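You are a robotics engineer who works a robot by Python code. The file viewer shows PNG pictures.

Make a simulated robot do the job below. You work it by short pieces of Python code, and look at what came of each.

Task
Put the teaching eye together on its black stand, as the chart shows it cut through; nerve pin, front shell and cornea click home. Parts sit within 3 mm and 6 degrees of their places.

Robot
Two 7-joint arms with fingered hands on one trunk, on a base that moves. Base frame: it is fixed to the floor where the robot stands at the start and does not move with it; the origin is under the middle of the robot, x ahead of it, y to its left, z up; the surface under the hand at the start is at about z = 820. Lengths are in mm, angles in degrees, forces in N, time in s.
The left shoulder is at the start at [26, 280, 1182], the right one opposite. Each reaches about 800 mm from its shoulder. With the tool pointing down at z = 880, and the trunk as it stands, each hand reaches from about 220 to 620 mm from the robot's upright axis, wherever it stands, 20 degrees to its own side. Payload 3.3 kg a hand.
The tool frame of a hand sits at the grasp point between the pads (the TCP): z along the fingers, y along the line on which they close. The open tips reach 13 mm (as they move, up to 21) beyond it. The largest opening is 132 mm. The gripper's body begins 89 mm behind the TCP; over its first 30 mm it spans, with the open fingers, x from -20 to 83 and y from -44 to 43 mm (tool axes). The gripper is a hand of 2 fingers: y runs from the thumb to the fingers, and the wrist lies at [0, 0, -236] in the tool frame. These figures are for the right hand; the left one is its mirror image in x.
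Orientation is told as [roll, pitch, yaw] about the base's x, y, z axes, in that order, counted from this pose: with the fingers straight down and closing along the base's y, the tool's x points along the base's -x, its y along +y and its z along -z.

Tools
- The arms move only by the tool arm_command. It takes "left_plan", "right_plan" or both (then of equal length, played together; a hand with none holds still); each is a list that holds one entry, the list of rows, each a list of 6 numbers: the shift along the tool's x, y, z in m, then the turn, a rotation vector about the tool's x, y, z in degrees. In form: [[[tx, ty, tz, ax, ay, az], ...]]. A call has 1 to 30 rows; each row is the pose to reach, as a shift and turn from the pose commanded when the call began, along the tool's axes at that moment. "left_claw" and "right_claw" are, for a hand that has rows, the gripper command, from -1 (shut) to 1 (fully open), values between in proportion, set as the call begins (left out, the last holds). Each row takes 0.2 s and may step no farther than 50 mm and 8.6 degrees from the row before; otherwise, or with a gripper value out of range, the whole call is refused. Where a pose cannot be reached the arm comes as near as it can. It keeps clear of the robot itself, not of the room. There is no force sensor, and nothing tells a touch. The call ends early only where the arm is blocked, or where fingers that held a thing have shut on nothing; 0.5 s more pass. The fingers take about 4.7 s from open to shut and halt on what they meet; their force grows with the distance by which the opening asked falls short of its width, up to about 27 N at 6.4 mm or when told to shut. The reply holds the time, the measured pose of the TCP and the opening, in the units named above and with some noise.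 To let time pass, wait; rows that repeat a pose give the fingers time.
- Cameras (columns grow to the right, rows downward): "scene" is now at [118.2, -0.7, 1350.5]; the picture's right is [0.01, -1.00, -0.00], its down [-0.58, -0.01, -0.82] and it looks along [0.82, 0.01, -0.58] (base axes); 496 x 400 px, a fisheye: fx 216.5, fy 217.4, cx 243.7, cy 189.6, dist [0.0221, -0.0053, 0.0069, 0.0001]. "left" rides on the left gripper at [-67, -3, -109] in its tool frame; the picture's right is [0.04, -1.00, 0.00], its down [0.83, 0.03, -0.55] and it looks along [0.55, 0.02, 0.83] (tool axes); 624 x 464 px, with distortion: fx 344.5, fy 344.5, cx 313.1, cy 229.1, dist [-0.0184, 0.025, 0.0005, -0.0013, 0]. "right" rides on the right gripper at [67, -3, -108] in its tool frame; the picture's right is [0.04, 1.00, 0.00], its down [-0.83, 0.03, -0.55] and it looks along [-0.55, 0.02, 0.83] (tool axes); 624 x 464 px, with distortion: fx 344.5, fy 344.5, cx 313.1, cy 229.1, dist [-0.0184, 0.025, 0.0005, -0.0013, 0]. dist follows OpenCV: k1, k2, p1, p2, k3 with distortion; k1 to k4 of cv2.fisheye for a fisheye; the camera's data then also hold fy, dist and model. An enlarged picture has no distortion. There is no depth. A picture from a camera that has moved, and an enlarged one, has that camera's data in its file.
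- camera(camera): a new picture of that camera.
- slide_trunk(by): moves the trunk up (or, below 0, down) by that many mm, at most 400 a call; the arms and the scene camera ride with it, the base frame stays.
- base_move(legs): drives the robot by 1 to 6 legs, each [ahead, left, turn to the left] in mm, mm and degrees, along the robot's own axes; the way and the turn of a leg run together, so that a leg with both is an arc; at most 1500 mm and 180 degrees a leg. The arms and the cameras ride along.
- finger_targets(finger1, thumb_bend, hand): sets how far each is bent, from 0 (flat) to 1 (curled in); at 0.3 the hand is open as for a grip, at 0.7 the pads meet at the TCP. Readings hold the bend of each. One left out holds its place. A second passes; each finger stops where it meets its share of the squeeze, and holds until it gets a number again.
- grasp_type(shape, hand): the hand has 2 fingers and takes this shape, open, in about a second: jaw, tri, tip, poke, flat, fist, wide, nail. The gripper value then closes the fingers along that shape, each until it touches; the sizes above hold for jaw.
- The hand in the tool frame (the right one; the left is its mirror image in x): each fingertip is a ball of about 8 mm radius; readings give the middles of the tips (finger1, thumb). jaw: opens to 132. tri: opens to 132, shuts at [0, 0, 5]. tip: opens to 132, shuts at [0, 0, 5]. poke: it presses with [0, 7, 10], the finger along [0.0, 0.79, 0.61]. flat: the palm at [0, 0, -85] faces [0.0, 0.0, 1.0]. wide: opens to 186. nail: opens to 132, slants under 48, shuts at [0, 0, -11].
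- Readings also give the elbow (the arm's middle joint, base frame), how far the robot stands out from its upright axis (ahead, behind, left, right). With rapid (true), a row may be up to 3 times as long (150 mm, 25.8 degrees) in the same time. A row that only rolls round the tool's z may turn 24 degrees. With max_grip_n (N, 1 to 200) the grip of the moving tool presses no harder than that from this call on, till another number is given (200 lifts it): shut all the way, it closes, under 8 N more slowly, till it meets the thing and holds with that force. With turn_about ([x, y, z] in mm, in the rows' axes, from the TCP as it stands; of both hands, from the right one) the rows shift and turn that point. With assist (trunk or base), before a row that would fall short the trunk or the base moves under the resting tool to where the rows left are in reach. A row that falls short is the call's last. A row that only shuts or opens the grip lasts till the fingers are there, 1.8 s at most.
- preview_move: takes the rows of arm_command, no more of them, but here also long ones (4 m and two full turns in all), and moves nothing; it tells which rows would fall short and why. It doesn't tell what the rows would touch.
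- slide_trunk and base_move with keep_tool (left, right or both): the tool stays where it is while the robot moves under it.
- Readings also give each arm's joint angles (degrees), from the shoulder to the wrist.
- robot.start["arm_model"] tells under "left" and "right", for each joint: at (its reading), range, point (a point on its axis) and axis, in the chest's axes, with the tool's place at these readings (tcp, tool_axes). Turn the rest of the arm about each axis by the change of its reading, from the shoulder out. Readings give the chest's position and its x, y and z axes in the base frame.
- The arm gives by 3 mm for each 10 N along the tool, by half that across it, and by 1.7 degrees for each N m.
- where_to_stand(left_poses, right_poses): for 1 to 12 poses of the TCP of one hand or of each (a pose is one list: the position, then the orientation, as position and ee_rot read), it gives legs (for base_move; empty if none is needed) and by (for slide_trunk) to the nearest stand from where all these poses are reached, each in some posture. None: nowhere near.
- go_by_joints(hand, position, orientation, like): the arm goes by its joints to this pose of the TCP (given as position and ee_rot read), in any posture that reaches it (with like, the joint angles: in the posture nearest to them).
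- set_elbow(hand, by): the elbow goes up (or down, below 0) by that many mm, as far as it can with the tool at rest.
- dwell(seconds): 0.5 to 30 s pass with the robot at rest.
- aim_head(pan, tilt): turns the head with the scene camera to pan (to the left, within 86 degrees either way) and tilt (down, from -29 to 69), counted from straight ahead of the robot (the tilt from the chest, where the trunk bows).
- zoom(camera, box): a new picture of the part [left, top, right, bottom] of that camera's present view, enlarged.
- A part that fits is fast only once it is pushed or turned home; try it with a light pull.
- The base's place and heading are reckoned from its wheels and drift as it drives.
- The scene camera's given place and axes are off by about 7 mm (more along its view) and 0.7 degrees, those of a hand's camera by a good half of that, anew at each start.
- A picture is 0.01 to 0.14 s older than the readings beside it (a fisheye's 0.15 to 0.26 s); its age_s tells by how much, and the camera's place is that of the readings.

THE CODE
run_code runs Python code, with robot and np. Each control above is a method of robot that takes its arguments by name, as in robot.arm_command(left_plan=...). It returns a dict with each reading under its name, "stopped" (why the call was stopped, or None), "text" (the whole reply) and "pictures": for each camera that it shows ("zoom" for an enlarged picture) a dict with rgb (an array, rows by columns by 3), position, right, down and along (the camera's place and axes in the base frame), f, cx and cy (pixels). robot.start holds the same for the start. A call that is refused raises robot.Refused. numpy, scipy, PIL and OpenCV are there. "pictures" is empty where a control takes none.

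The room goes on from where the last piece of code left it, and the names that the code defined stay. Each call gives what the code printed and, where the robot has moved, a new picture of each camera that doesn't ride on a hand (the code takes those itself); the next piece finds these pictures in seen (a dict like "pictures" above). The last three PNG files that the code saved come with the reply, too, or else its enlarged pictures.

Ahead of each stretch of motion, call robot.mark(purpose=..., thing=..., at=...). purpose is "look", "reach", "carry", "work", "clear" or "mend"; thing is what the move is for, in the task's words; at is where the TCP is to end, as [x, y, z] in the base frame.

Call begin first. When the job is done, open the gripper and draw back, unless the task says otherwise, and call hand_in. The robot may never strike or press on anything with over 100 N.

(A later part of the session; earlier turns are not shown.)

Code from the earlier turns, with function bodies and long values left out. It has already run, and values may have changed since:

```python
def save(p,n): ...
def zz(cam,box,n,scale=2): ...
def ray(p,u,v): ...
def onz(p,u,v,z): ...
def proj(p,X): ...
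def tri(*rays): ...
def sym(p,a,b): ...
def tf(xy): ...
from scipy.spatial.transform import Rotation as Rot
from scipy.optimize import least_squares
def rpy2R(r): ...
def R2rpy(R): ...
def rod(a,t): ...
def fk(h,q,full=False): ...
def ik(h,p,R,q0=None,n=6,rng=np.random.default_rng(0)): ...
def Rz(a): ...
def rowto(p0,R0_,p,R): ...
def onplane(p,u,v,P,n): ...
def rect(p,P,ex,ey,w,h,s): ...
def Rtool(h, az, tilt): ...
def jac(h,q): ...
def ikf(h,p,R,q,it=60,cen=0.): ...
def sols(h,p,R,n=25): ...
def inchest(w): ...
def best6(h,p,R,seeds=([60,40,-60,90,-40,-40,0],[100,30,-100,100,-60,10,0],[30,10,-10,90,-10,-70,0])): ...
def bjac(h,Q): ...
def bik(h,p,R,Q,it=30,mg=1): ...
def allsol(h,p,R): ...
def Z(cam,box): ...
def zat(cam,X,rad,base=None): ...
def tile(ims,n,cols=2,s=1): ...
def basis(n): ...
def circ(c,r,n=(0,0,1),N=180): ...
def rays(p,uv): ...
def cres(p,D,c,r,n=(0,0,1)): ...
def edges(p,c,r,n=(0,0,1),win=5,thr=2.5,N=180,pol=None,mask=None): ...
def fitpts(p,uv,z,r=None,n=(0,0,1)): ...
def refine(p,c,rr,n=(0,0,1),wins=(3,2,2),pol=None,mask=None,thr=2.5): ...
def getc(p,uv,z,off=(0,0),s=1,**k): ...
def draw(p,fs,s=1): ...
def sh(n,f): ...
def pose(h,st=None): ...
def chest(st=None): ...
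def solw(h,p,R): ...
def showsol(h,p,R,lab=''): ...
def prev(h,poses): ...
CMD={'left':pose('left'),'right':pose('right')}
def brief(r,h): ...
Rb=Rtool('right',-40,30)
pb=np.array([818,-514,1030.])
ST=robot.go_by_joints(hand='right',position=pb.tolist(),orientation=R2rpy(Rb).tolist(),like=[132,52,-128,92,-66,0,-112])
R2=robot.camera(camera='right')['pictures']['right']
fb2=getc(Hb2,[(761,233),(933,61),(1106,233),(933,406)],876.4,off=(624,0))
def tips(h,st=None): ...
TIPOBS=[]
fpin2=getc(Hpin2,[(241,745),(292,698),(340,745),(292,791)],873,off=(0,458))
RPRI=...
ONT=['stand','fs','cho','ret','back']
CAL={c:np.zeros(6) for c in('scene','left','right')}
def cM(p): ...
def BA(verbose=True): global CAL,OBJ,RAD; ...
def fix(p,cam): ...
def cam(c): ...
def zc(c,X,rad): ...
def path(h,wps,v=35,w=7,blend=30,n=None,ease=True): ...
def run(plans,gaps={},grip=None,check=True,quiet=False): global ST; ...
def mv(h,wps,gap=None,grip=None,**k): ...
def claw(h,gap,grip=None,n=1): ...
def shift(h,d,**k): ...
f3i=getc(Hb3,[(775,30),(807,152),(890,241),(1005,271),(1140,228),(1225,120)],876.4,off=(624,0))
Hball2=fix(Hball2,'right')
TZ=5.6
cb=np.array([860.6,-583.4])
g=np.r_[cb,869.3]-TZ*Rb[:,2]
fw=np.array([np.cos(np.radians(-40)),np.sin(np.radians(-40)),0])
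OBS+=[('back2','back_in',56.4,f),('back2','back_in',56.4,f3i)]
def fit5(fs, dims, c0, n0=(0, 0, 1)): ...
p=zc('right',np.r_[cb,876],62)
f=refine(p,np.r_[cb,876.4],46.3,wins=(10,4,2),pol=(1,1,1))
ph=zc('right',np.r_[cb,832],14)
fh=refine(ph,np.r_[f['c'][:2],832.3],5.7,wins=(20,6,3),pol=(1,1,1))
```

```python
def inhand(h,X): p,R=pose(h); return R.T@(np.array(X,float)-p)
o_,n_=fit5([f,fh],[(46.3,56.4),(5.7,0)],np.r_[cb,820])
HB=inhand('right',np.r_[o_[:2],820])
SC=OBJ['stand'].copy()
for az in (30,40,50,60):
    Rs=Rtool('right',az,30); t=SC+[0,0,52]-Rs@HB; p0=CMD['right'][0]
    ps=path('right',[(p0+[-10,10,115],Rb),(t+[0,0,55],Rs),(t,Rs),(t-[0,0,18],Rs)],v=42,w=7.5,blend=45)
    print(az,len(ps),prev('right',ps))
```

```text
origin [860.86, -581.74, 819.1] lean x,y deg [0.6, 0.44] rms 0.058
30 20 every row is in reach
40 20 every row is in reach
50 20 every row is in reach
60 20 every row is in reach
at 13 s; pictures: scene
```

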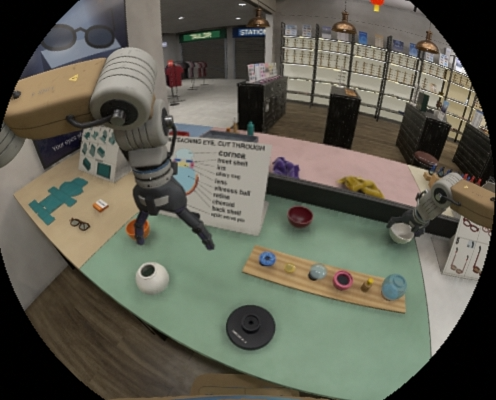

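```python
Rs=Rtool('right',55,30); t=SC+[0,0,50]-Rs@HB; p0=CMD['right'][0]
robot.mark(purpose='carry',thing='back shell',at=(t-[0,0,14]).tolist())
mv('right',[(p0+[-10,10,90],Rb),(t+[0,0,40],Rs),(t,Rs)],v=40,w=7,blend=45)
def held(h,Xt): p,R=pose(h); return p+R@Xt
o=held('right',HB); print(o)
p=zc('right',o+[0,0,56],62); f=refine(p,o+[0,0,56.4],46.3,wins=(14,4,2),pol=(1,1,1)); sh('back in',f)
ph=zc('right',o,14)
q=zc('scene',o+[0,0,15],85); l=zc('left',o+[0,0,10],75)
def bright(p,g=.5): return (255*(np.asarray(p['rgb'] if isinstance(p,dict) else p)/255.)**g).astype('uint8')
tile([draw(p,[f]),bright(ph),bright(q,.7),bright(l,.7)],'a.png')
```

```text
t 18.2 stopped: None right [698.6, -2.8, 924.6] [-0.3, 30.1, -125.3] gap 90.7 bend [0.43, 0.42] tips [[-0.2, 53.7, 5.0], [0.9, -54.8, 5.3]] 
  q [108.3, 15.1, -105.3, 133.1, -51.9, -18.9, -130.9] chest [419.0, 63.4, 1182.8] [406.6, 66.7, -9.7]
  rows 19 err [0.4, -1.26, 0.41] [0.23, 0.15, -0.15]
[699.    0.5 870.4]
back in [698.69, 0.12, 926.82] r 45.70 n 173 rms 0.05
at 18 s; pictures: scene, a.png
```

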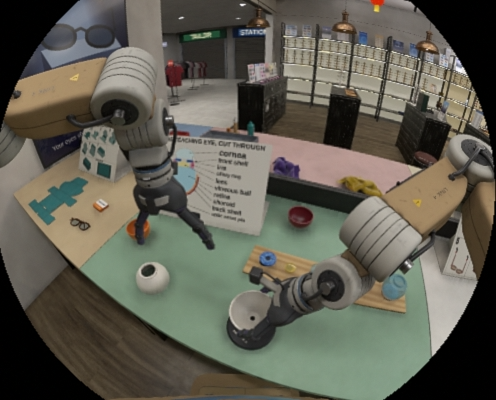

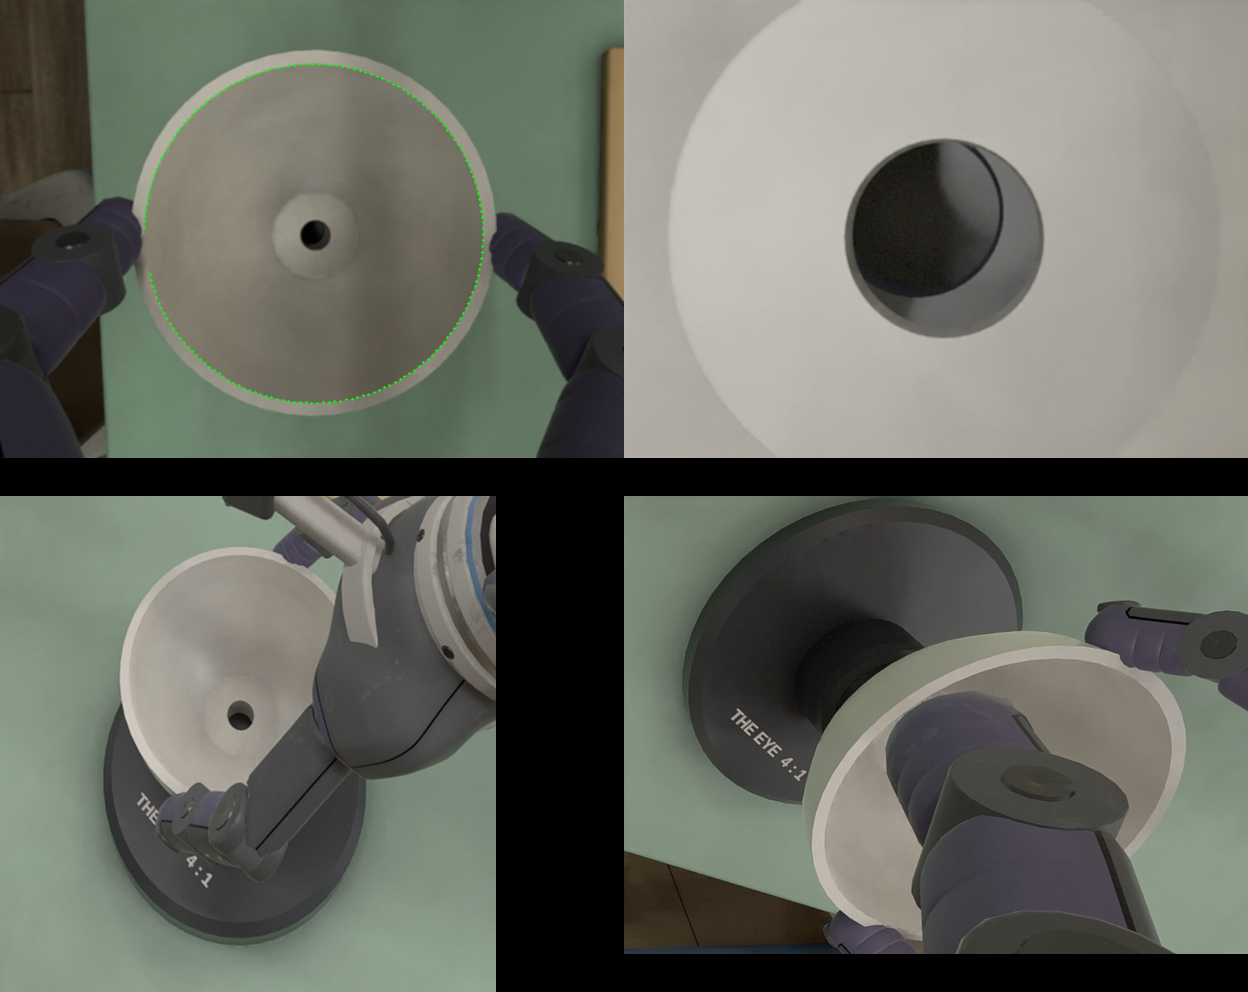

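```python
ft=getc(ph,[(845,238),(944,139),(1043,238),(944,338)],o[2]+11,off=(624,0),pol=(1,1,1)); sh('top of hole',ft)
fs_=getc(ph,[(975,148),(1000,200),(990,255),(950,290),(915,297),(872,284)],856,off=(624,0),pol=(1,1,1),thr=.8,mask=lambda E:np.hypot(E[:,0]-320,E[:,1]-236)<86); sh('stand hole',fs_)
o_,n_=fit5([f,ft],[(46.3,56.4),(5.7,12.3)],o)
print('offset',(fs_['c']-o_).round(2).tolist(),ph['position'])
tile([bright(draw(ph,[ft,fs_]))],'a.png')
```

```text
top of hole [699.05, 0.07, 881.42] r 5.74 n 180 rms 0.01
stand hole [698.52, 2.41, 856.0] r 5.72 n 77 rms 0.01
  origin [699.21, 0.05, 868.84] lean x,y deg [-0.77, 0.09] rms 0.049
offset [-0.69, 2.35, -12.84] [ 699.1    1.1 1050. ]
at 18 s; pictures: a.png
```

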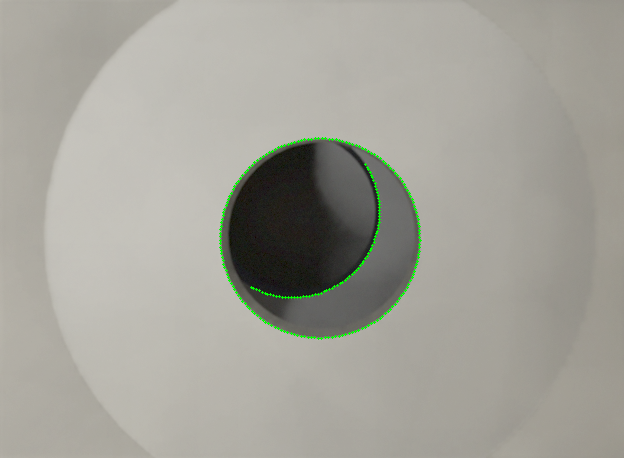

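```python
OBS.append(('stand','st_hole',36,fs_)); SC=np.r_[fs_['c'][:2],820]; HB=inhand('right',o_)
shift('right',[-.69,2.35,-5],n=2)
def meas_back():
    o=held('right',HB); ph=zc('right',o,14)
    ft=refine(ph,o+[0,0,12.3],5.72,wins=(8,4,2),pol=(1,1,1)); sh('top',ft); cuv=proj(ph,ft['c'])[0]
    tile([bright(draw(ph,[ft,(SC+[0,0,36],5.7)]))],'a.png',s=1.5); return ph,ft
ph,ft=meas_back()
```

```text
t 18.9 stopped: None right [696.1, 1.2, 918.8] [-0.3, 30.1, -125.3] gap 90.7 bend [0.43, 0.42] tips [[-0.2, 53.7, 5.0], [0.9, -54.8, 5.3]] 
  q [107.5, 14.4, -105.6, 132.8, -51.8, -19.9, -130.9] chest [419.0, 63.5, 1182.8] [406.6, 66.6, -9.7]
  rows 2 err [-1.41, 0.39, -0.39] [0.23, 0.15, -0.15]
top [696.77, 3.3, 875.34] r 5.59 n 46 rms 0.06
at 19 s; pictures: scene, a.png
```

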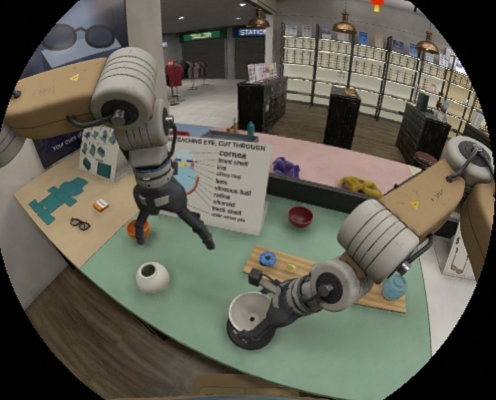

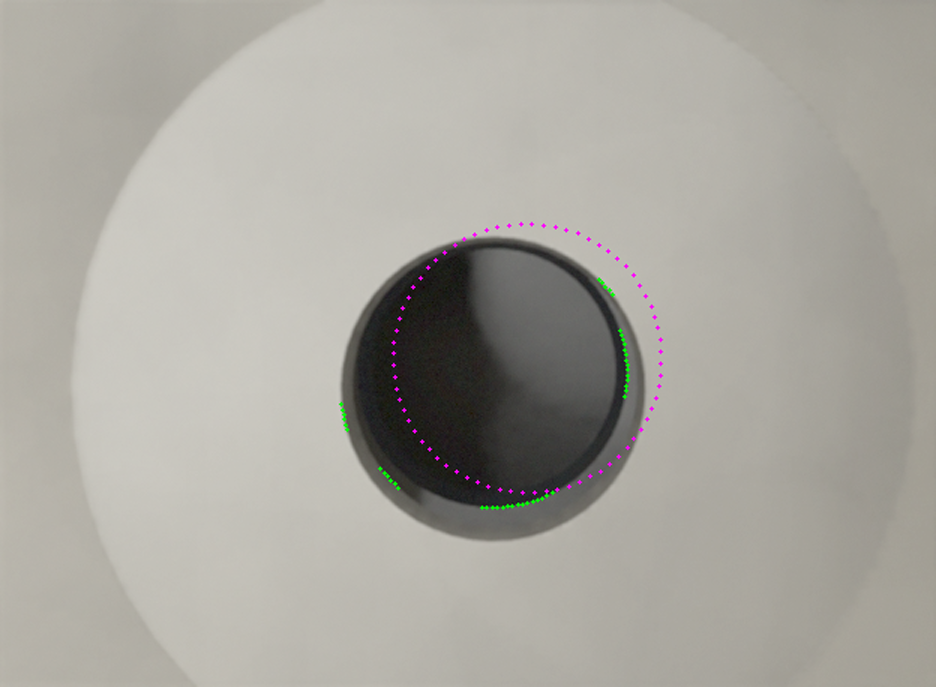

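```python
o=held('right',HB); print(o)
p=zc('right',o+[0,0,56],62); f=refine(p,o+[0,0,56.4],46.3,wins=(14,4,2),pol=(1,1,1)); sh('back in',f)
ft=getc(ph,[(341,388),(493,236),(645,388),(493,541)],o[2]+12.3,s=1.5,pol=(1,1,1)); sh('top of hole',ft)
fs_=getc(ph,[(600,290),(627,370),(600,453),(545,497),(490,508),(420,487)],856,s=1.5,pol=(1,1,1),thr=.8,mask=lambda E:np.hypot(E[:,0]-329,E[:,1]-259)<90); sh('stand hole',fs_)
o_,n_=fit5([f,ft],[(46.3,56.4),(5.7,12.3)],o)
print('offset',(fs_['c']-o_).round(2).tolist(),ph['position'],p['position'],ph['age_s'],p['age_s'])
ph2=zc('right',o,14)
tile([bright(draw(ph,[ft,fs_])),bright(ph2),draw(p,[f])],'a.png')
```

```text
[696.7   4.1 863. ]
back in [696.37, 2.24, 919.44] r 47.03 n 175 rms 0.05
top of hole [696.64, 2.22, 875.34] r 5.81 n 180 rms 0.01
stand hole [696.94, 2.72, 856.0] r 5.75 n 82 rms 0.01
  origin [696.77, 2.22, 865.03] lean x,y deg [-0.56, 0.05] rms 0.046
offset [0.17, 0.51, -9.03] [ 697.2    3.3 1046.2] [ 697.2    3.3 1046.2] 0.086 0.086
at 19 s; pictures: a.png
```

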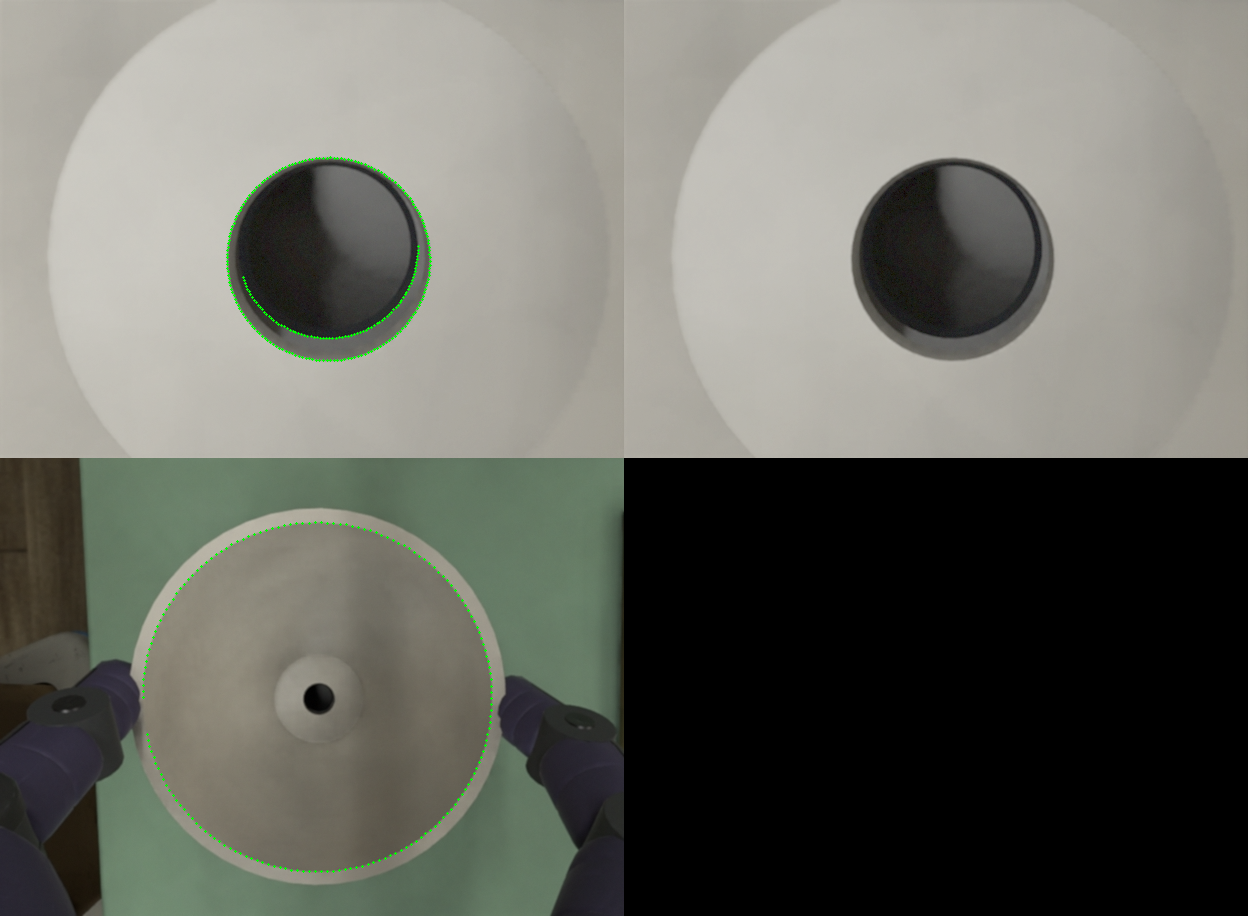

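```python
MOUNT={'right':(np.array([67.,-3,-108]),cM(dict(right=[.04,.9992,0],down=[-.8325,.0333,-.553],along=[-.5526,.0222,.8332]))),
       'left':(np.array([-67.,-3,-109]),cM(dict(right=[.04,-.9992,0],down=[.8325,.0333,-.553],along=[.5526,.0222,.8332])))}
def rawfrom(h,ps):
    t,M=MOUNT[h]; M=ps[1]@M; return dict(position=ps[0]+ps[1]@t,right=M[:,0],down=M[:,1],along=M[:,2])
c_now=CMD['right']; c_prev=(c_now[0]-[-.69,2.35,-5],Rs)
g1=np.r_[823.11,-518.5,870]-11*Rb[:,2]; g2=np.r_[cb,869.3]-TZ*Rb[:,2]
OBS.append(('stand','st_hole',36,fs_))
for ob,ps in [(OBS[-1],c_now),(OBS[-2],c_prev),(OBS[-3],(g1,Rb)),(OBS[-4],(g2,Rb))]+[(o,(pb,Rb)) for o in OBS if o[3] is fb2 or o[3] is fpin2]:
    pp=ob[3]['p']; rw=rawfrom('right',ps); print(ob[0],(pp.get('raw',pp)['position']-rw['position']).round(2).tolist()); pp['raw']=rw
USECMD={'right':True,'left':False,'scene':False}
def fix(p,cam):
    if 'raw' in p: return p
    p['cam']=cam; p['rep']=np.array(p['position']); p['raw']=rawfrom(cam,CMD[cam]) if USECMD[cam] else {k:np.array(p[k],float) for k in('position','right','down','along')}
    M=cM(p['raw']); d=CAL[cam]; M2=M@Rot.from_rotvec(d[3:],degrees=True).as_matrix()
    p['position']=p['raw']['position']+M@d[:3]; p['right'],p['down'],p['along']=M2.T; return p
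def inhand(h,X): p,R=CMD[h]; return R.T@(np.array(X,float)-p)
def held(h,Xt): p,R=CMD[h]; return p+R@Xt
def tips(h): p,R=CMD[h]; return np.array(ST[h+'_fingertips'])@R.T+p
p0=CMD['right'][0]
run({'right':[(p0+[.17,.55,-1.5],Rs),(p0+[.17,.55,-4.5],Rs),(p0+[.17,.55,-7.5],Rs),(p0+[.17,.55,-9.8],Rs)]})
o=held('right',HB); print(o)
p=zc('right',o+[0,0,56],62); f=refine(p,o+[0,0,56.4],46.3,wins=(14,4,2),pol=(1,1,1)); sh('back in',f)
ph=zc('right',o,14); ft=refine(ph,np.r_[f['c'][:2],o[2]+12.3],5.72,wins=(16,6,2),pol=(1,1,1)); sh('top',ft)
o_,n_=fit5([f,ft],[(46.3,56.4),(5.7,12.3)],o)
q=zc('scene',o+[0,0,15],85); l=zc('left',o+[0,0,10],75)
tile([draw(p,[f]),bright(draw(ph,[ft])),bright(q,.7),bright(l,.7)],'a.png')
```

```text
stand [-0.56, -1.13, 2.47]
stand [0.65, -0.98, 1.27]
back2 [0.99, -0.25, 1.54]
back2 [0.53, -0.61, 2.22]
back [0.69, 0.19, 2.47]
pin [0.69, 0.19, 2.47]
t 20.0 stopped: None right [697.4, 1.9, 910.0] [-0.3, 30.1, -125.3] gap 90.7 bend [0.43, 0.42] tips [[-0.2, 53.7, 5.0], [0.9, -54.8, 5.3]] 
  q [105.8, 14.0, -106.5, 132.0, -51.4, -21.4, -132.2] chest [419.0, 63.5, 1182.8] [406.6, 66.6, -9.7]
  rows 4 err [-0.28, 0.54, 0.61] [0.23, 0.15, -0.15]
[698.4   4.  853.6]
back in [697.56, 3.32, 910.03] r 45.98 n 174 rms 0.05
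top [697.85, 3.03, 865.93] r 5.72 n 180 rms 0.01
  origin [697.98, 2.89, 852.78] lean x,y deg [-0.62, 0.62] rms 0.049
at 20 s; pictures: scene, a.png
```

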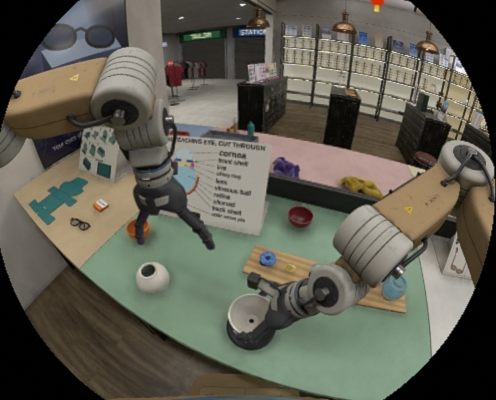

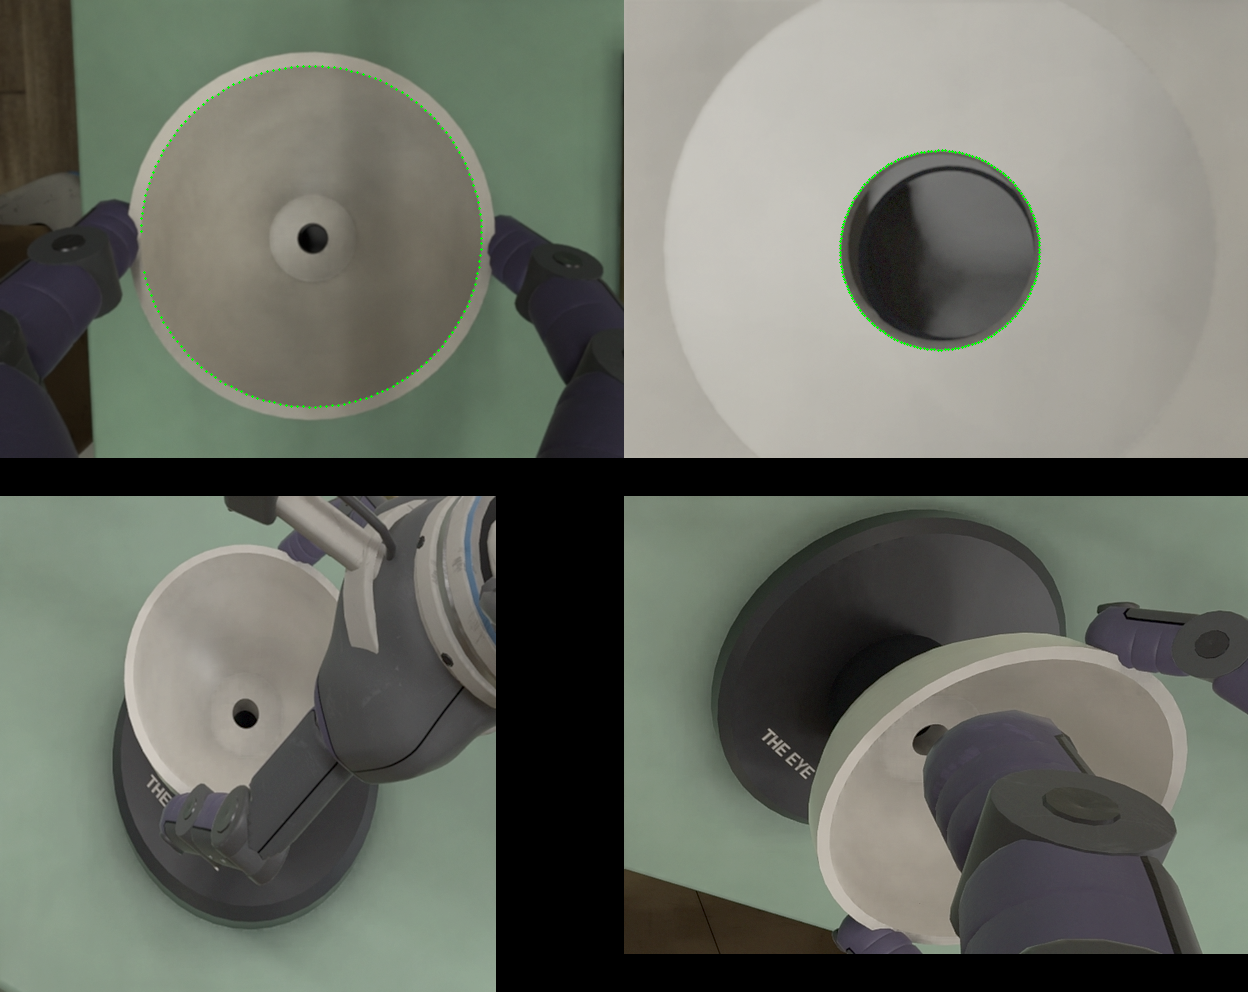

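```python
fs_=getc(ph,[(858,255),(880,195),(950,166),(1010,190),(870,297)],856,off=(624,0),pol=(1,1,1),thr=.8,mask=lambda E:np.hypot(E[:,0]-316,E[:,1]-250)<90); sh('stand hole',fs_)
fl=refine(l,np.r_[SC[:2],912.4],46.3,wins=(10,4,2),pol=(1,1,1),mask=lambda E:~((E[:,0]>290)&(E[:,1]>280))); sh('left rim',fl)
fq=refine(q,np.r_[SC[:2],912.4],49.9,wins=(8,4,2),pol=(-1,-1,-1),mask=lambda E:(E[:,0]<310)&(E[:,1]<280)); sh('scene rim',fq)
OBS+=[('stand','st_hole',36,fs_),('back3','back_in',56.4,f),('back3','back_in',56.4,fl),('back3','back',56.4,fq)]
import inspect
SN=np.array([.6,.6,.6,.12,.12,.12])
def BA(verbose=True):
    global CAL,OBJ,RAD
    objs=sorted({o[0] for o in OBS}); rs=sorted({o[1] for o in OBS}); cams=['scene','left','right']
    raw=lambda p:p.get('raw',p)
    key=lambda p:(p['cam'],)+tuple(np.round(raw(p)['position'],1))
    stops=sorted({key(o[3]['p']) for o in OBS})
    x0=np.r_[np.zeros(18),820,np.concatenate([[o[3]['c']-[0,0,o[2]] for o in OBS if o[0]==n][0] for n in objs]),[[o[3]['r'] for o in OBS if o[1]==n][0] for n in rs],np.zeros(6*len(stops))]
    io=19; ir=io+3*len(objs); iS=ir+len(rs)
    Ms=np.array([cM(raw(o[3]['p'])) for o in OBS]); os_=np.array([raw(o[3]['p'])['position'] for o in OBS]); Xc=np.array([cM(o[3]['p']).T@(o[3]['c']-o[3]['p']['position']) for o in OBS])
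    kc=np.array([cams.index(o[3]['p']['cam']) for o in OBS]); ks=np.array([stops.index(key(o[3]['p'])) for o in OBS]); ko=np.array([objs.index(o[0]) for o in OBS]); kr=np.array([rs.index(o[1]) for o in OBS])
    hh=np.array([[0,0,o[2]] for o in OBS]); fr=np.array([o[3]['r'] for o in OBS]); Lc=np.linalg.norm(Xc,axis=1)
    def res(x):
        d=x[:18].reshape(3,6)[kc]+x[iS:].reshape(-1,6)[ks]; X=x[io:ir].reshape(-1,3)[ko]+hh
        Y=Rot.from_rotvec(d[:,3:],degrees=True).inv().apply(np.einsum('nji,nj->ni',Ms,X-os_)-d[:,:3]); L=np.linalg.norm(Y,axis=1)
        out=list(((Y-Xc*(L/Lc)[:,None])/.15).ravel())+list((x[ir:iS][kr]-fr*L/Lc)/.05)
        for k,T,D in TIPC:
            d=x[6*k:6*k+6]; Y=Rot.from_rotvec(d[3:],degrees=True).inv().apply(T-d[:3]); out+=list((Y-D*np.linalg.norm(Y))/(1.5 if k==0 else .6))
        for k in range(3): out+=list(x[6*k:6*k+3]/(5 if k==0 else 2.5))+list(x[6*k+3:6*k+6]/(.5 if k==0 else .3))
        out.append((x[18]-820)/3)
        out+=[(x[io+3*objs.index(n)+2]-x[18])/.4 for n in objs if n in ONT]+[(x[ir+rs.index(n)]-RPRI[n])/.4 for n in rs if n in RPRI]
        return np.r_[out,(x[iS:].reshape(-1,6)/SN).ravel()]
    s=least_squares(res,x0,loss='soft_l1',f_scale=2); x=s.x
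    CAL={c:x[6*k:6*k+6] for k,c in enumerate(cams)}; OBJ={n:x[io+3*i:io+3*i+3] for i,n in enumerate(objs)}; RAD={n:x[ir+i] for i,n in enumerate(rs)}
    if verbose:
        print('cost',round(s.cost,1),'table',x[18].round(2)); print({c:CAL[c].round(2).tolist() for c in CAL}); print({n:OBJ[n].round(2).tolist() for n in OBJ})
        print({n:round(float(v),2) for n,v in RAD.items()}); print('stop noise max',np.abs(x[iS:].reshape(-1,6)).max(0).round(2).tolist())
TIPC=[]
tt={'right':[[0,73.7,5.3],[0,-74.1,5.3]],'left':[[0,73.9,5.3],[0,-74.5,5.3]]}
for i,(pp,uv,t) in enumerate(TIPOBS):
    D=cM(pp).T@rays(pp,[uv])[0]; h=pp['cam']
    T=cM(pp).T@(t-pp['position']) if h=='scene' else MOUNT[h][1].T@(np.array(tt[h][i%2])-MOUNT[h][0])
    TIPC.append((['scene','left','right'].index(h),T,D))
BA()
```

```text
stand hole [698.13, 2.15, 856.0] r 5.63 n 70 rms 0.01
left rim [695.81, -0.69, 912.4] r 46.95 n 114 rms 0.15
scene rim [697.29, 2.8, 912.4] r 50.21 n 81 rms 0.08
cost 26.1 table 820.02
{'scene': [-2.28, -3.26, -9.88, 0.03, -0.18, -0.19], 'left': [1.55, 0.44, 6.58, -0.01, -0.16, 0.2], 'right': [1.68, 1.35, -0.09, 0.23, -0.02, -0.1]}
{'back': [822.66, -518.93, 820.07], 'back2': [859.66, -583.82, 819.96], 'back3': [697.83, 3.32, 855.99], 'cho': [1028.9, -232.67, 820.03], 'cil': [762.9, -272.52, 837.73], 'fs': [865.99, 261.06, 820.06], 'iris': [888.4, -81.65, 838.42], 'pin': [723.36, -336.42, 873.75], 'ret': [1048.15, 329.77, 820.02], 'stand': [698.46, 2.36, 819.99]}
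{'back': 50.04, 'back_in': 46.37, 'cho': 45.85, 'cho_in': 42.72, 'cil_in': 20.0, 'fs_in': 21.85, 'iris': 24.8, 'pin7': 7.04, 'pin8': 8.02, 'ret': 42.04, 'st_hole': 5.73, 'st_rec': 16.59, 'st_top': 21.97}
stop noise max [0.62, 0.33, 0.92, 0.06, 0.18, 0.06]
at 20 s; pictures: none, as the robot has not moved
```

```python
SC=OBJ['stand'].copy(); p0=CMD['right'][0]
robot.mark(purpose='clear',thing='back shell',at=(p0+[0,0,50]).tolist())
run({'right':[(p0+[.1,-.5,0],Rs)]*3+[(p0+[.1,-.5,3],Rs)]},{'right':108})
Rc=Rtool('right',-10,30); gc=np.r_[OBJ['cho'][:2],866.3]-TZ*Rc[:,2]
robot.mark(purpose='reach',thing='choroid',at=gc.tolist())
mv('right',[(p0+[0,0,55],Rs),(gc+[-15,10,70],Rc),(gc+[0,0,25],Rc)],v=42,blend=30)
def rim(h,c,rin,rout,rad=None,pol=(1,1,1),w0=12):
    p=zc(h,c,rad or rout*1.3); f=refine(p,c,rin,wins=(w0,4,2),pol=pol); sh('inner',f); return p,f
p,f=rim('right',OBJ['cho']+[0,0,49.6],42.72,45.85)
q=zc('scene',SC+[0,0,60],75)
tile([draw(p,[f]+[(t,8,t-p['position']) for t in tips('right')]),draw(q,[(SC+[0,0,92.4],50)])],'a.png',s=1.3)
```

```text
t 21.9 stopped: None right [697.9, 1.0, 912.4] [-0.3, 30.1, -125.2] gap 107.5 bend [0.37, 0.37] tips [[0.3, 61.9, 5.3], [-0.2, -62.7, 4.3]] 
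  q [106.3, 14.3, -106.2, 132.2, -51.6, -21.0, -132.0] chest [418.9, 63.5, 1182.8] [406.6, 66.6, -9.7]
  rows 4 err [0.12, 0.14, 0.01] [0.23, 0.15, -0.05]
t 25.1 stopped: None right [1028.4, -232.2, 894.7] [-0.1, 30.1, 170.0] gap 107.5 bend [0.37, 0.37] tips [[0.3, 61.9, 5.3], [-0.2, -62.7, 4.3]] 
  q [96.2, 0.5, -119.7, 35.2, -51.6, 6.8, -135.9] chest [419.2, 64.5, 1182.8] [406.6, 66.6, -9.7]
  rows 13 err [2.26, -0.01, -1.45] [0.07, -0.11, 0.05]
inner [1026.3, -231.43, 869.63] r 42.56 n 167 rms 0.05
at 25 s; pictures: scene, a.png
```

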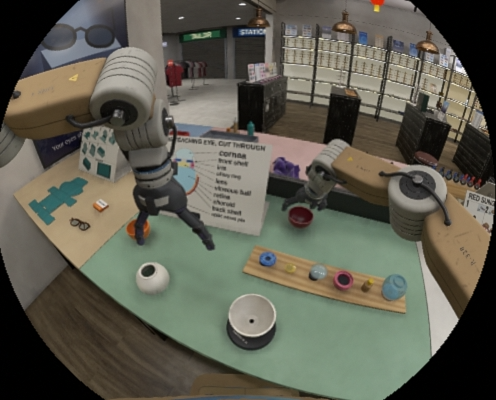

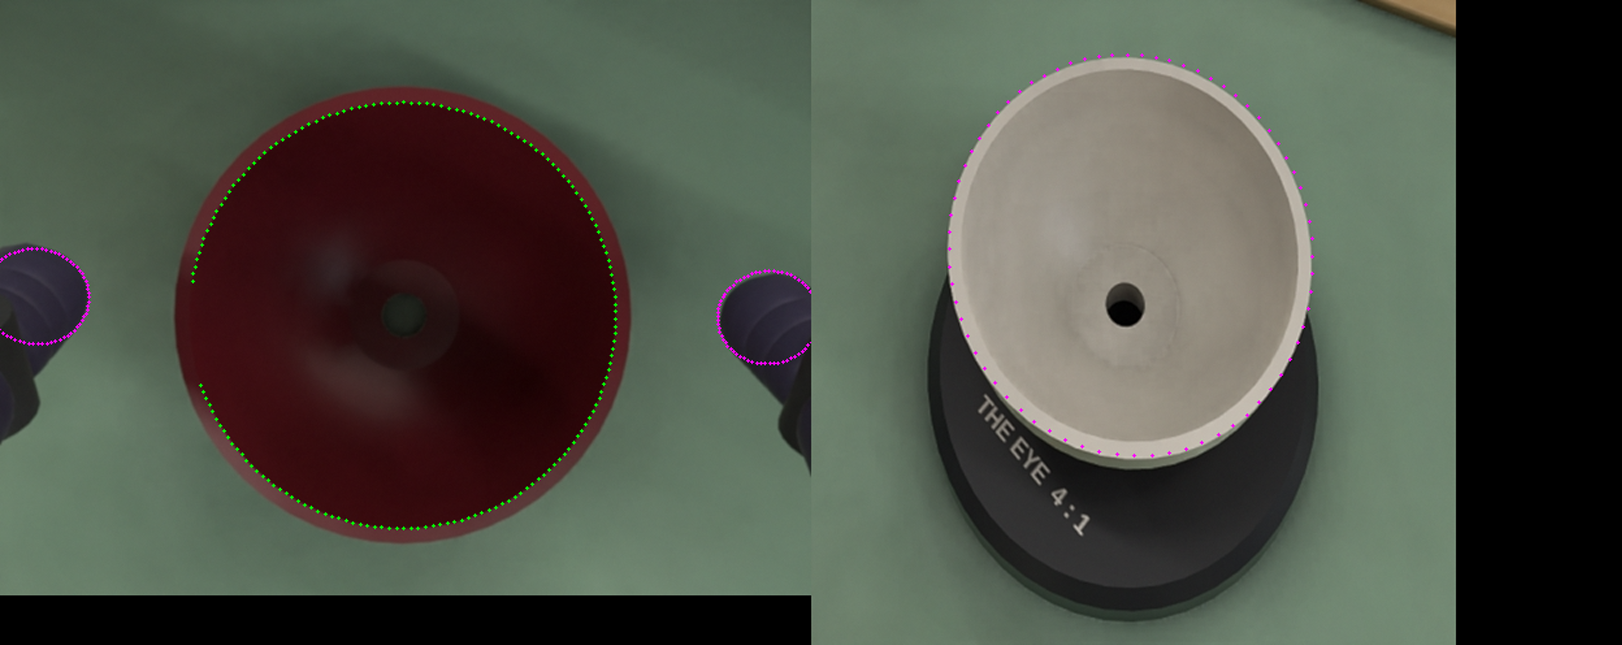

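```python
def true_c(f,r): o=f['p']['position']; return o+(f['c']-o)*r/f['r']
OBS.append(('cho','cho_in',49.6,f)); c=true_c(f,42.72); print(c)
fq=refine(q,SC+[0,0,92.4],46.37,wins=(6,3,2),pol=(1,1,1)); OBS.append(('back4','back_in',56.4,fq))
TZ=5.1; gc=c-[0,0,3.2]-TZ*Rc[:,2]
mv('right',[(gc,Rc)],gap=101,v=14)
p,f=rim('right',c,42.72,45.85); c2=true_c(f,42.72); print(c2,tips('right').mean(0))
if np.linalg.norm(c2-c)<1.5:
    claw('right',0,grip=10)
    p,f=rim('right',c,42.72,45.85); print(true_c(f,42.72),tips('right'))
ph=zc('right',c-[0,0,47],14)
tile([draw(p,[f]+[(t,8,t-p['position']) for t in tips('right')]),bright(ph)],'a.png',s=1.3)
```

```text
[1026.3 -231.4  869.1]
t 27.0 stopped: None right [1024.5, -232.0, 871.6] [-0.1, 30.2, 170.0] gap 99.3 bend [0.39, 0.4] tips [[0.4, 57.8, 5.2], [0.2, -59.5, 4.8]] 
  q [93.8, 1.5, -119.6, 37.6, -49.3, 3.8, -134.9] chest [419.3, 64.4, 1182.8] [406.6, 66.6, -9.7]
  rows 4 err [0.72, -1.01, 1.32] [0.05, -0.21, 0.05]
inner [1026.6, -230.37, 869.06] r 44.20 n 97 rms 0.18
[1026.6 -230.4  873.3] [1026.6 -230.6  866.1]
at 27 s; pictures: scene, a.png
```

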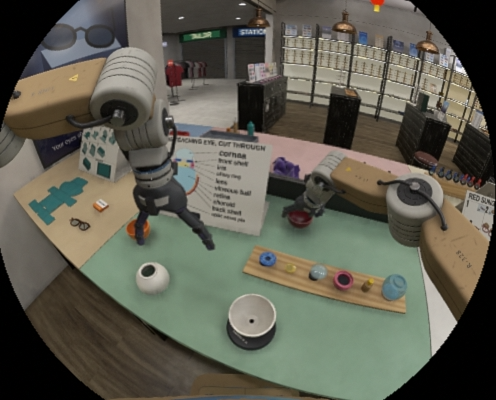

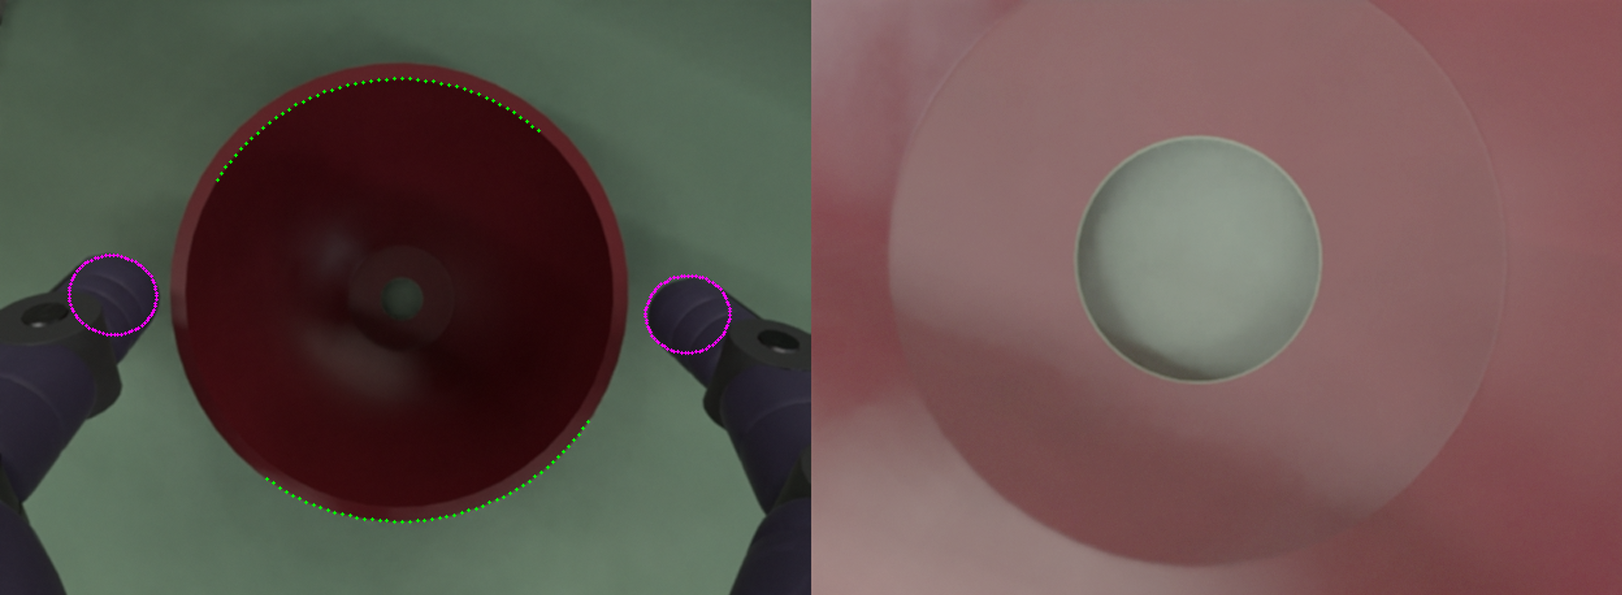

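```python
p,f=rim('right',c,42.72,45.85,pol=(1,-.7,0),w0=10); c2=true_c(f,42.72); print(c2,tips('right').mean(0))
if np.linalg.norm(c2-c)<2:
    OBS.append(('cho','cho_in',49.6,f))
    claw('right',0,grip=10)
    p,f=rim('right',c2,42.72,45.85,pol=(1,-.7,0),w0=10); print(true_c(f,42.72),tips('right'))
    ph=zc('right',c2-[0,0,47],14); ft=refine(ph,f['c']-[0,0,46.6],5.72,wins=(20,6,2)); sh('hole',ft)
    o_,n_=fit5([f,ft],[(42.72,49.6),(5.7,3)],c2-[0,0,49.6])
    tile([draw(p,[f]+[(t,8,t-p['position']) for t in tips('right')]),draw(ph,[ft])],'a.png',s=1.3)
```

```text
inner [1028.22, -230.29, 869.06] r 42.75 n 91 rms 0.04
[1028.2 -230.3  869.1] [1026.6 -230.6  866.1]
at 27 s; pictures: 190_zoom.png
```

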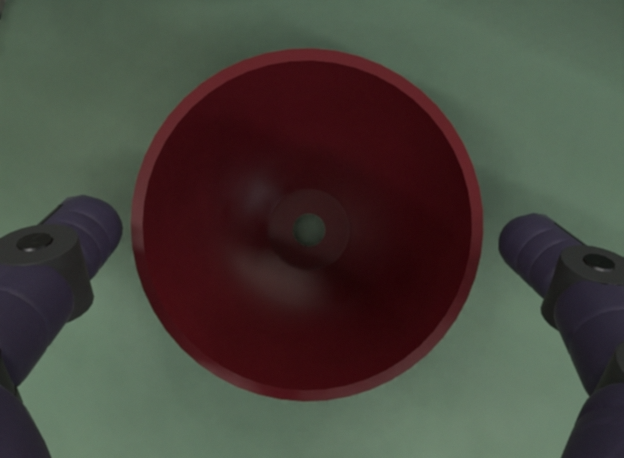

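```python
OBS.append(('cho','cho_in',49.6,f))
run({'right':[(CMD['right'][0]+[1.6,.2,0],Rc)]*5},{'right':0},grip=10)
p,f=rim('right',c2,42.72,45.85,pol=(1,-.7,0),w0=10); f=refine(p,f['c'],f['r'],pol=(1,0,0)); print(true_c(f,42.72),tips('right'))
ph=zc('right',c2-[0,0,47],14); ft=refine(ph,f['c']-[0,0,46.6],5.72,wins=(20,6,2)); sh('hole',ft)
o_,n_=fit5([f,ft],[(42.72,49.6),(5.7,3)],c2-[0,0,49.6])
tile([draw(p,[f]+[(t,8,t-p['position']) for t in tips('right')]),draw(ph,[ft])],'a.png',s=1.3)
```

```text
t 28.4 stopped: None right [1024.2, -231.4, 870.0] [-0.1, 30.1, 170.0] gap 84.9 bend [0.45, 0.44] tips [[-0.4, 50.0, 5.3], [0.6, -52.1, 5.6]] 
  q [93.5, 1.0, -119.9, 36.5, -49.3, 4.4, -135.2] chest [419.3, 64.5, 1182.7] [406.6, 66.6, -9.7]
  rows 5 err [-1.18, -0.61, -0.28] [0.07, -0.11, 0.05]
inner [1029.07, -229.94, 869.14] r 42.84 n 88 rms 0.04
[1029.1 -230.   869.4] [[1019.  -280.4  865.5]
 [1037.7 -180.1  865.7]]
hole [1028.8, -230.58, 822.54] r 5.73 n 179 rms 0.04
  origin [1028.78, -230.63, 819.83] lean x,y deg [0.5, 1.09] rms 0.043
at 28 s; pictures: scene, a.png
```

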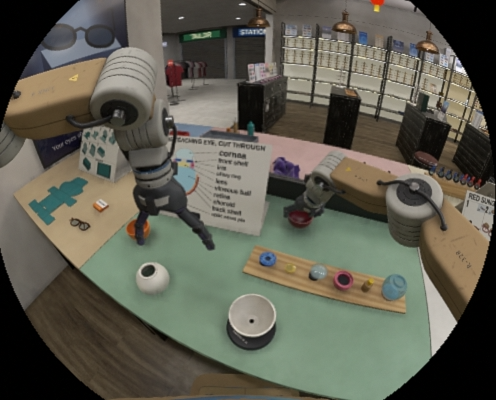

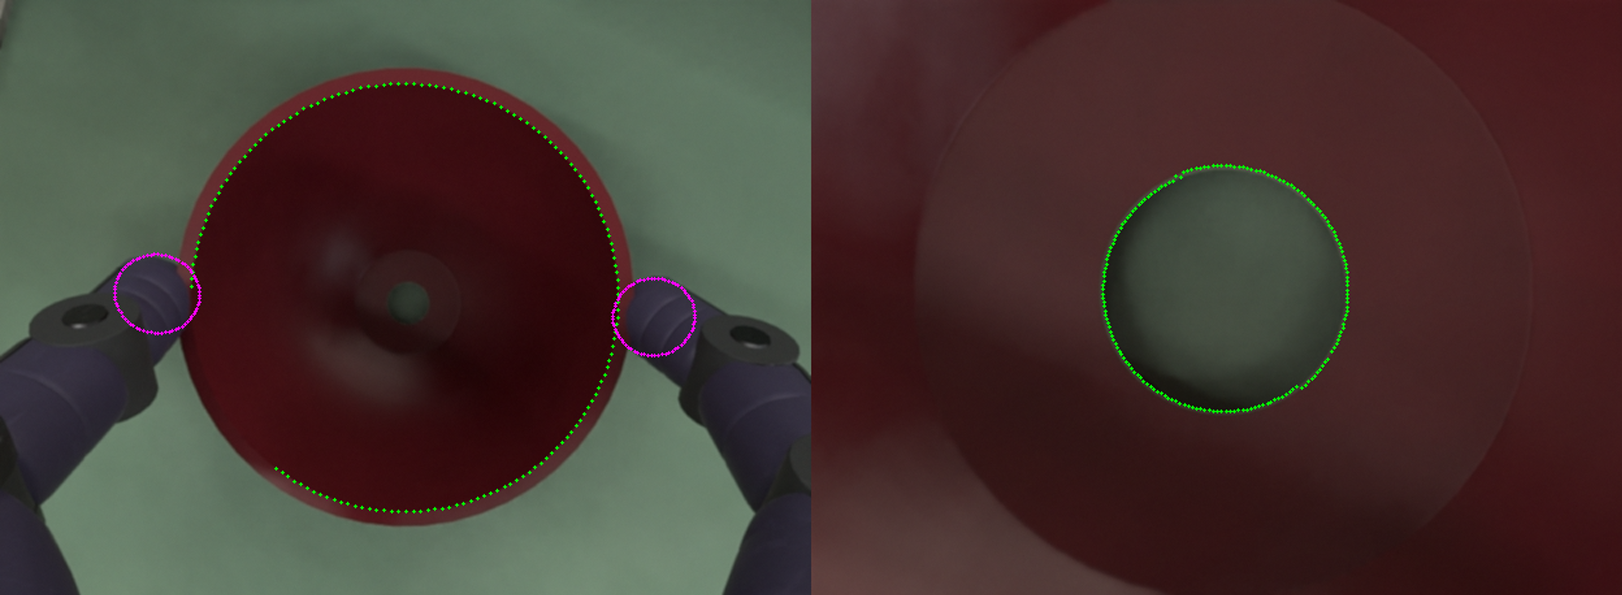

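```python
HB=inhand('right',o_); BA(False); SC=OBJ['stand'].copy(); print(SC,OBJ['back4'])
t=np.array([698.1,2.3,868.8+22])-Rs@HB; p0=CMD['right'][0]
robot.mark(purpose='carry',thing='choroid',at=(t-[0,0,18]).tolist())
mv('right',[(p0+[-12,6,100],Rc),(t+[0,0,58],Rs),(t,Rs)],v=38,w=7,blend=[45,30])
o=held('right',HB); print(o)
p,f=rim('right',o+[0,0,49.6],42.72,45.85,pol=(1,0,0),w0=6)
ph=zc('right',o,14); ft=refine(ph,f['c']-[0,0,46.6],5.72,wins=(20,6,2),pol=(1,-1,0)); sh('hole',ft)
o_,n_=fit5([f,ft],[(42.72,49.6),(5.7,3)],o)
q=zc('scene',o+[0,0,25],75); l=zc('left',o+[0,0,20],70)
tile([draw(p,[f]),bright(draw(ph,[ft])),q,l],'a.png')
```

```text
[698.4   2.5 819.9] [698.    2.8 855.3]
t 32.7 stopped: None right [698.2, -0.3, 940.4] [0.2, 29.9, -125.0] gap 84.0 bend [0.45, 0.44] tips [[0.1, 49.5, 4.1], [0.6, -52.1, 5.6]] 
  q [110.1, 15.3, -101.8, 133.8, -54.7, -15.8, -128.6] chest [419.2, 63.9, 1180.5] [406.6, 66.7, -9.7]
  rows 16 err [1.39, 0.55, -0.84] [-0.18, -0.08, -0.1]
[698.1   2.3 890.8]
inner [697.67, 2.92, 940.4] r 42.68 n 177 rms 0.04
code16:42: RuntimeWarning: Mean of empty slice.
  return dict(c=c,r=rr,E=E[ok],rms=np.sqrt((s.fun[ok]**2).mean()),p=p,n=n)
numpy/_core/_methods.py:144: RuntimeWarning: invalid value encountered in scalar divide
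  ret = ret.dtype.type(ret / rcount)
hole [697.67, 2.92, 893.8] r 5.72 n 0 rms nan
  origin [697.56, 1.88, 890.75] lean x,y deg [0.19, 1.68] rms 0.040
at 33 s; pictures: scene, a.png
```

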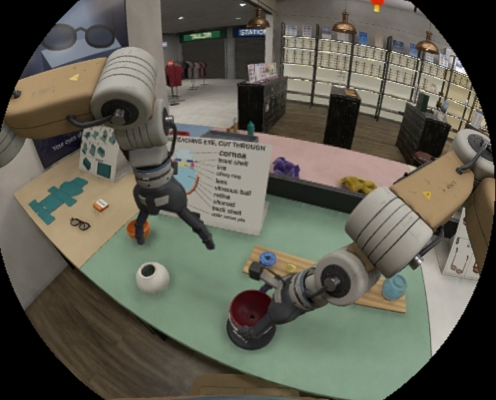

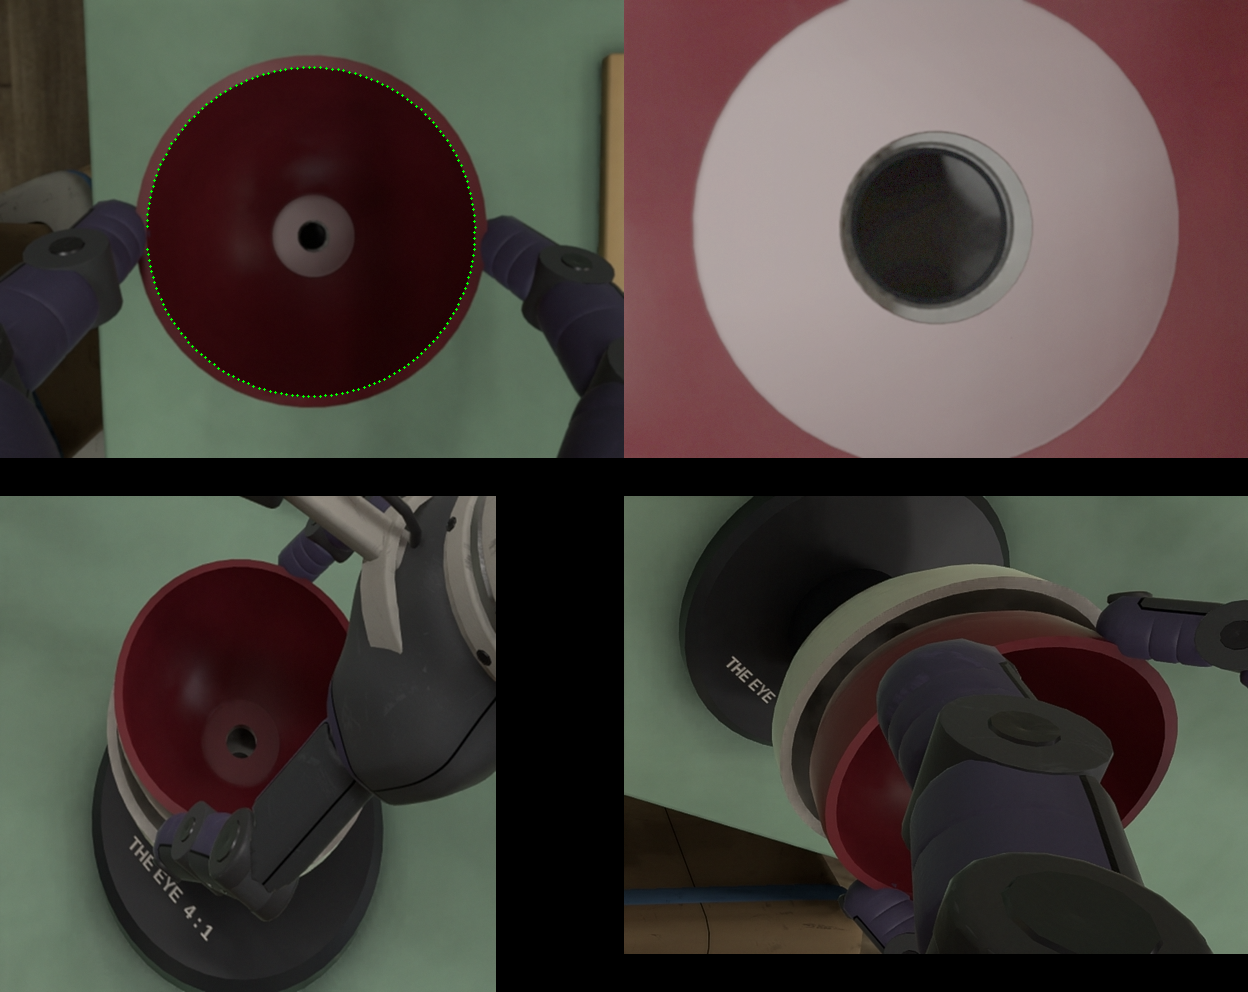

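```python
ft=getc(ph,[(839,228),(935,131),(1032,228),(935,324)],893.8,off=(624,0),pol=(1,0,0)); sh('cho hole',ft)
ff=getc(ph,[(692,228),(1179,228),(770,50),(1100,408)],893.8,off=(624,0)); sh('cho flat',ff)
fb_=getc(ph,[(1014,226),(929,141),(929,310),(990,167),(990,285)],868.3,off=(624,0),pol=(1,1,1),mask=lambda E:E[:,0]>255); sh('back hole',fb_)
fs_=getc(ph,[(1007,226),(929,147),(929,304),(851,226)],856,off=(624,0),pol=(1,1,1),thr=1); sh('stand hole',fs_)
o_,n_=fit5([f,ft],[(42.72,49.6),(5.7,3)],o); print(tips('right'))
```

```text
cho hole [698.03, 2.4, 893.8] r 5.78 n 180 rms 0.01
cho flat [698.02, 2.4, 893.8] r 14.45 n 135 rms 0.01
back hole [697.81, 2.83, 868.3] r 5.73 n 120 rms 0.01
stand hole [697.7, 2.9, 856.0] r 5.69 n 164 rms 0.03
  origin [698.06, 2.35, 890.74] lean x,y deg [-0.64, 0.92] rms 0.067
[[738.6 -27.5 937.7]
 [656.   31.8 936.7]]
at 33 s; pictures: none, as the robot has not moved
```

```python
def aim(h,o_,n_,target,k=1.):
    # hand pose that puts the held part's origin on target with its axis upright
    p,R=CMD[h]; ax=np.cross(n_,[0,0,1.]); dR=Rot.from_rotvec(ax*k).as_matrix()
    return np.array(target,float)+dR@(p-o_),dR@R
nn=f['c']-ft['c']; nn/=np.linalg.norm(nn)
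tp=aim('right',o_,nn,[697.8,2.85,873.3])
mv('right',[(tp[0]+[0,0,10],tp[1]),tp],v=7,blend=3)
o=np.array([697.8,2.85,873.3]); ph=zc('right',o,14); l=zc('left',o+[0,0,30],65)
p,f=rim('right',o+[0,0,49.6],42.72,45.85,pol=(1,0,0),w0=6)
tile([bright(ph),l],'a.png',s=1.3)
```

```text
t 33.7 stopped: None right [697.6, -2.5, 924.1] [-0.8, 30.1, -125.4] gap 84.0 bend [0.45, 0.44] tips [[0.1, 49.5, 4.1], [0.6, -52.1, 5.6]] 
  q [106.7, 15.7, -103.4, 133.0, -53.6, -18.7, -131.2] chest [419.2, 63.8, 1180.5] [406.6, 66.6, -9.7]
  rows 4 err [0.66, -1.59, 0.33] [-0.16, 0.06, 0.0]
inner [697.69, 2.99, 922.9] r 42.70 n 177 rms 0.05
at 34 s; pictures: scene, a.png
```

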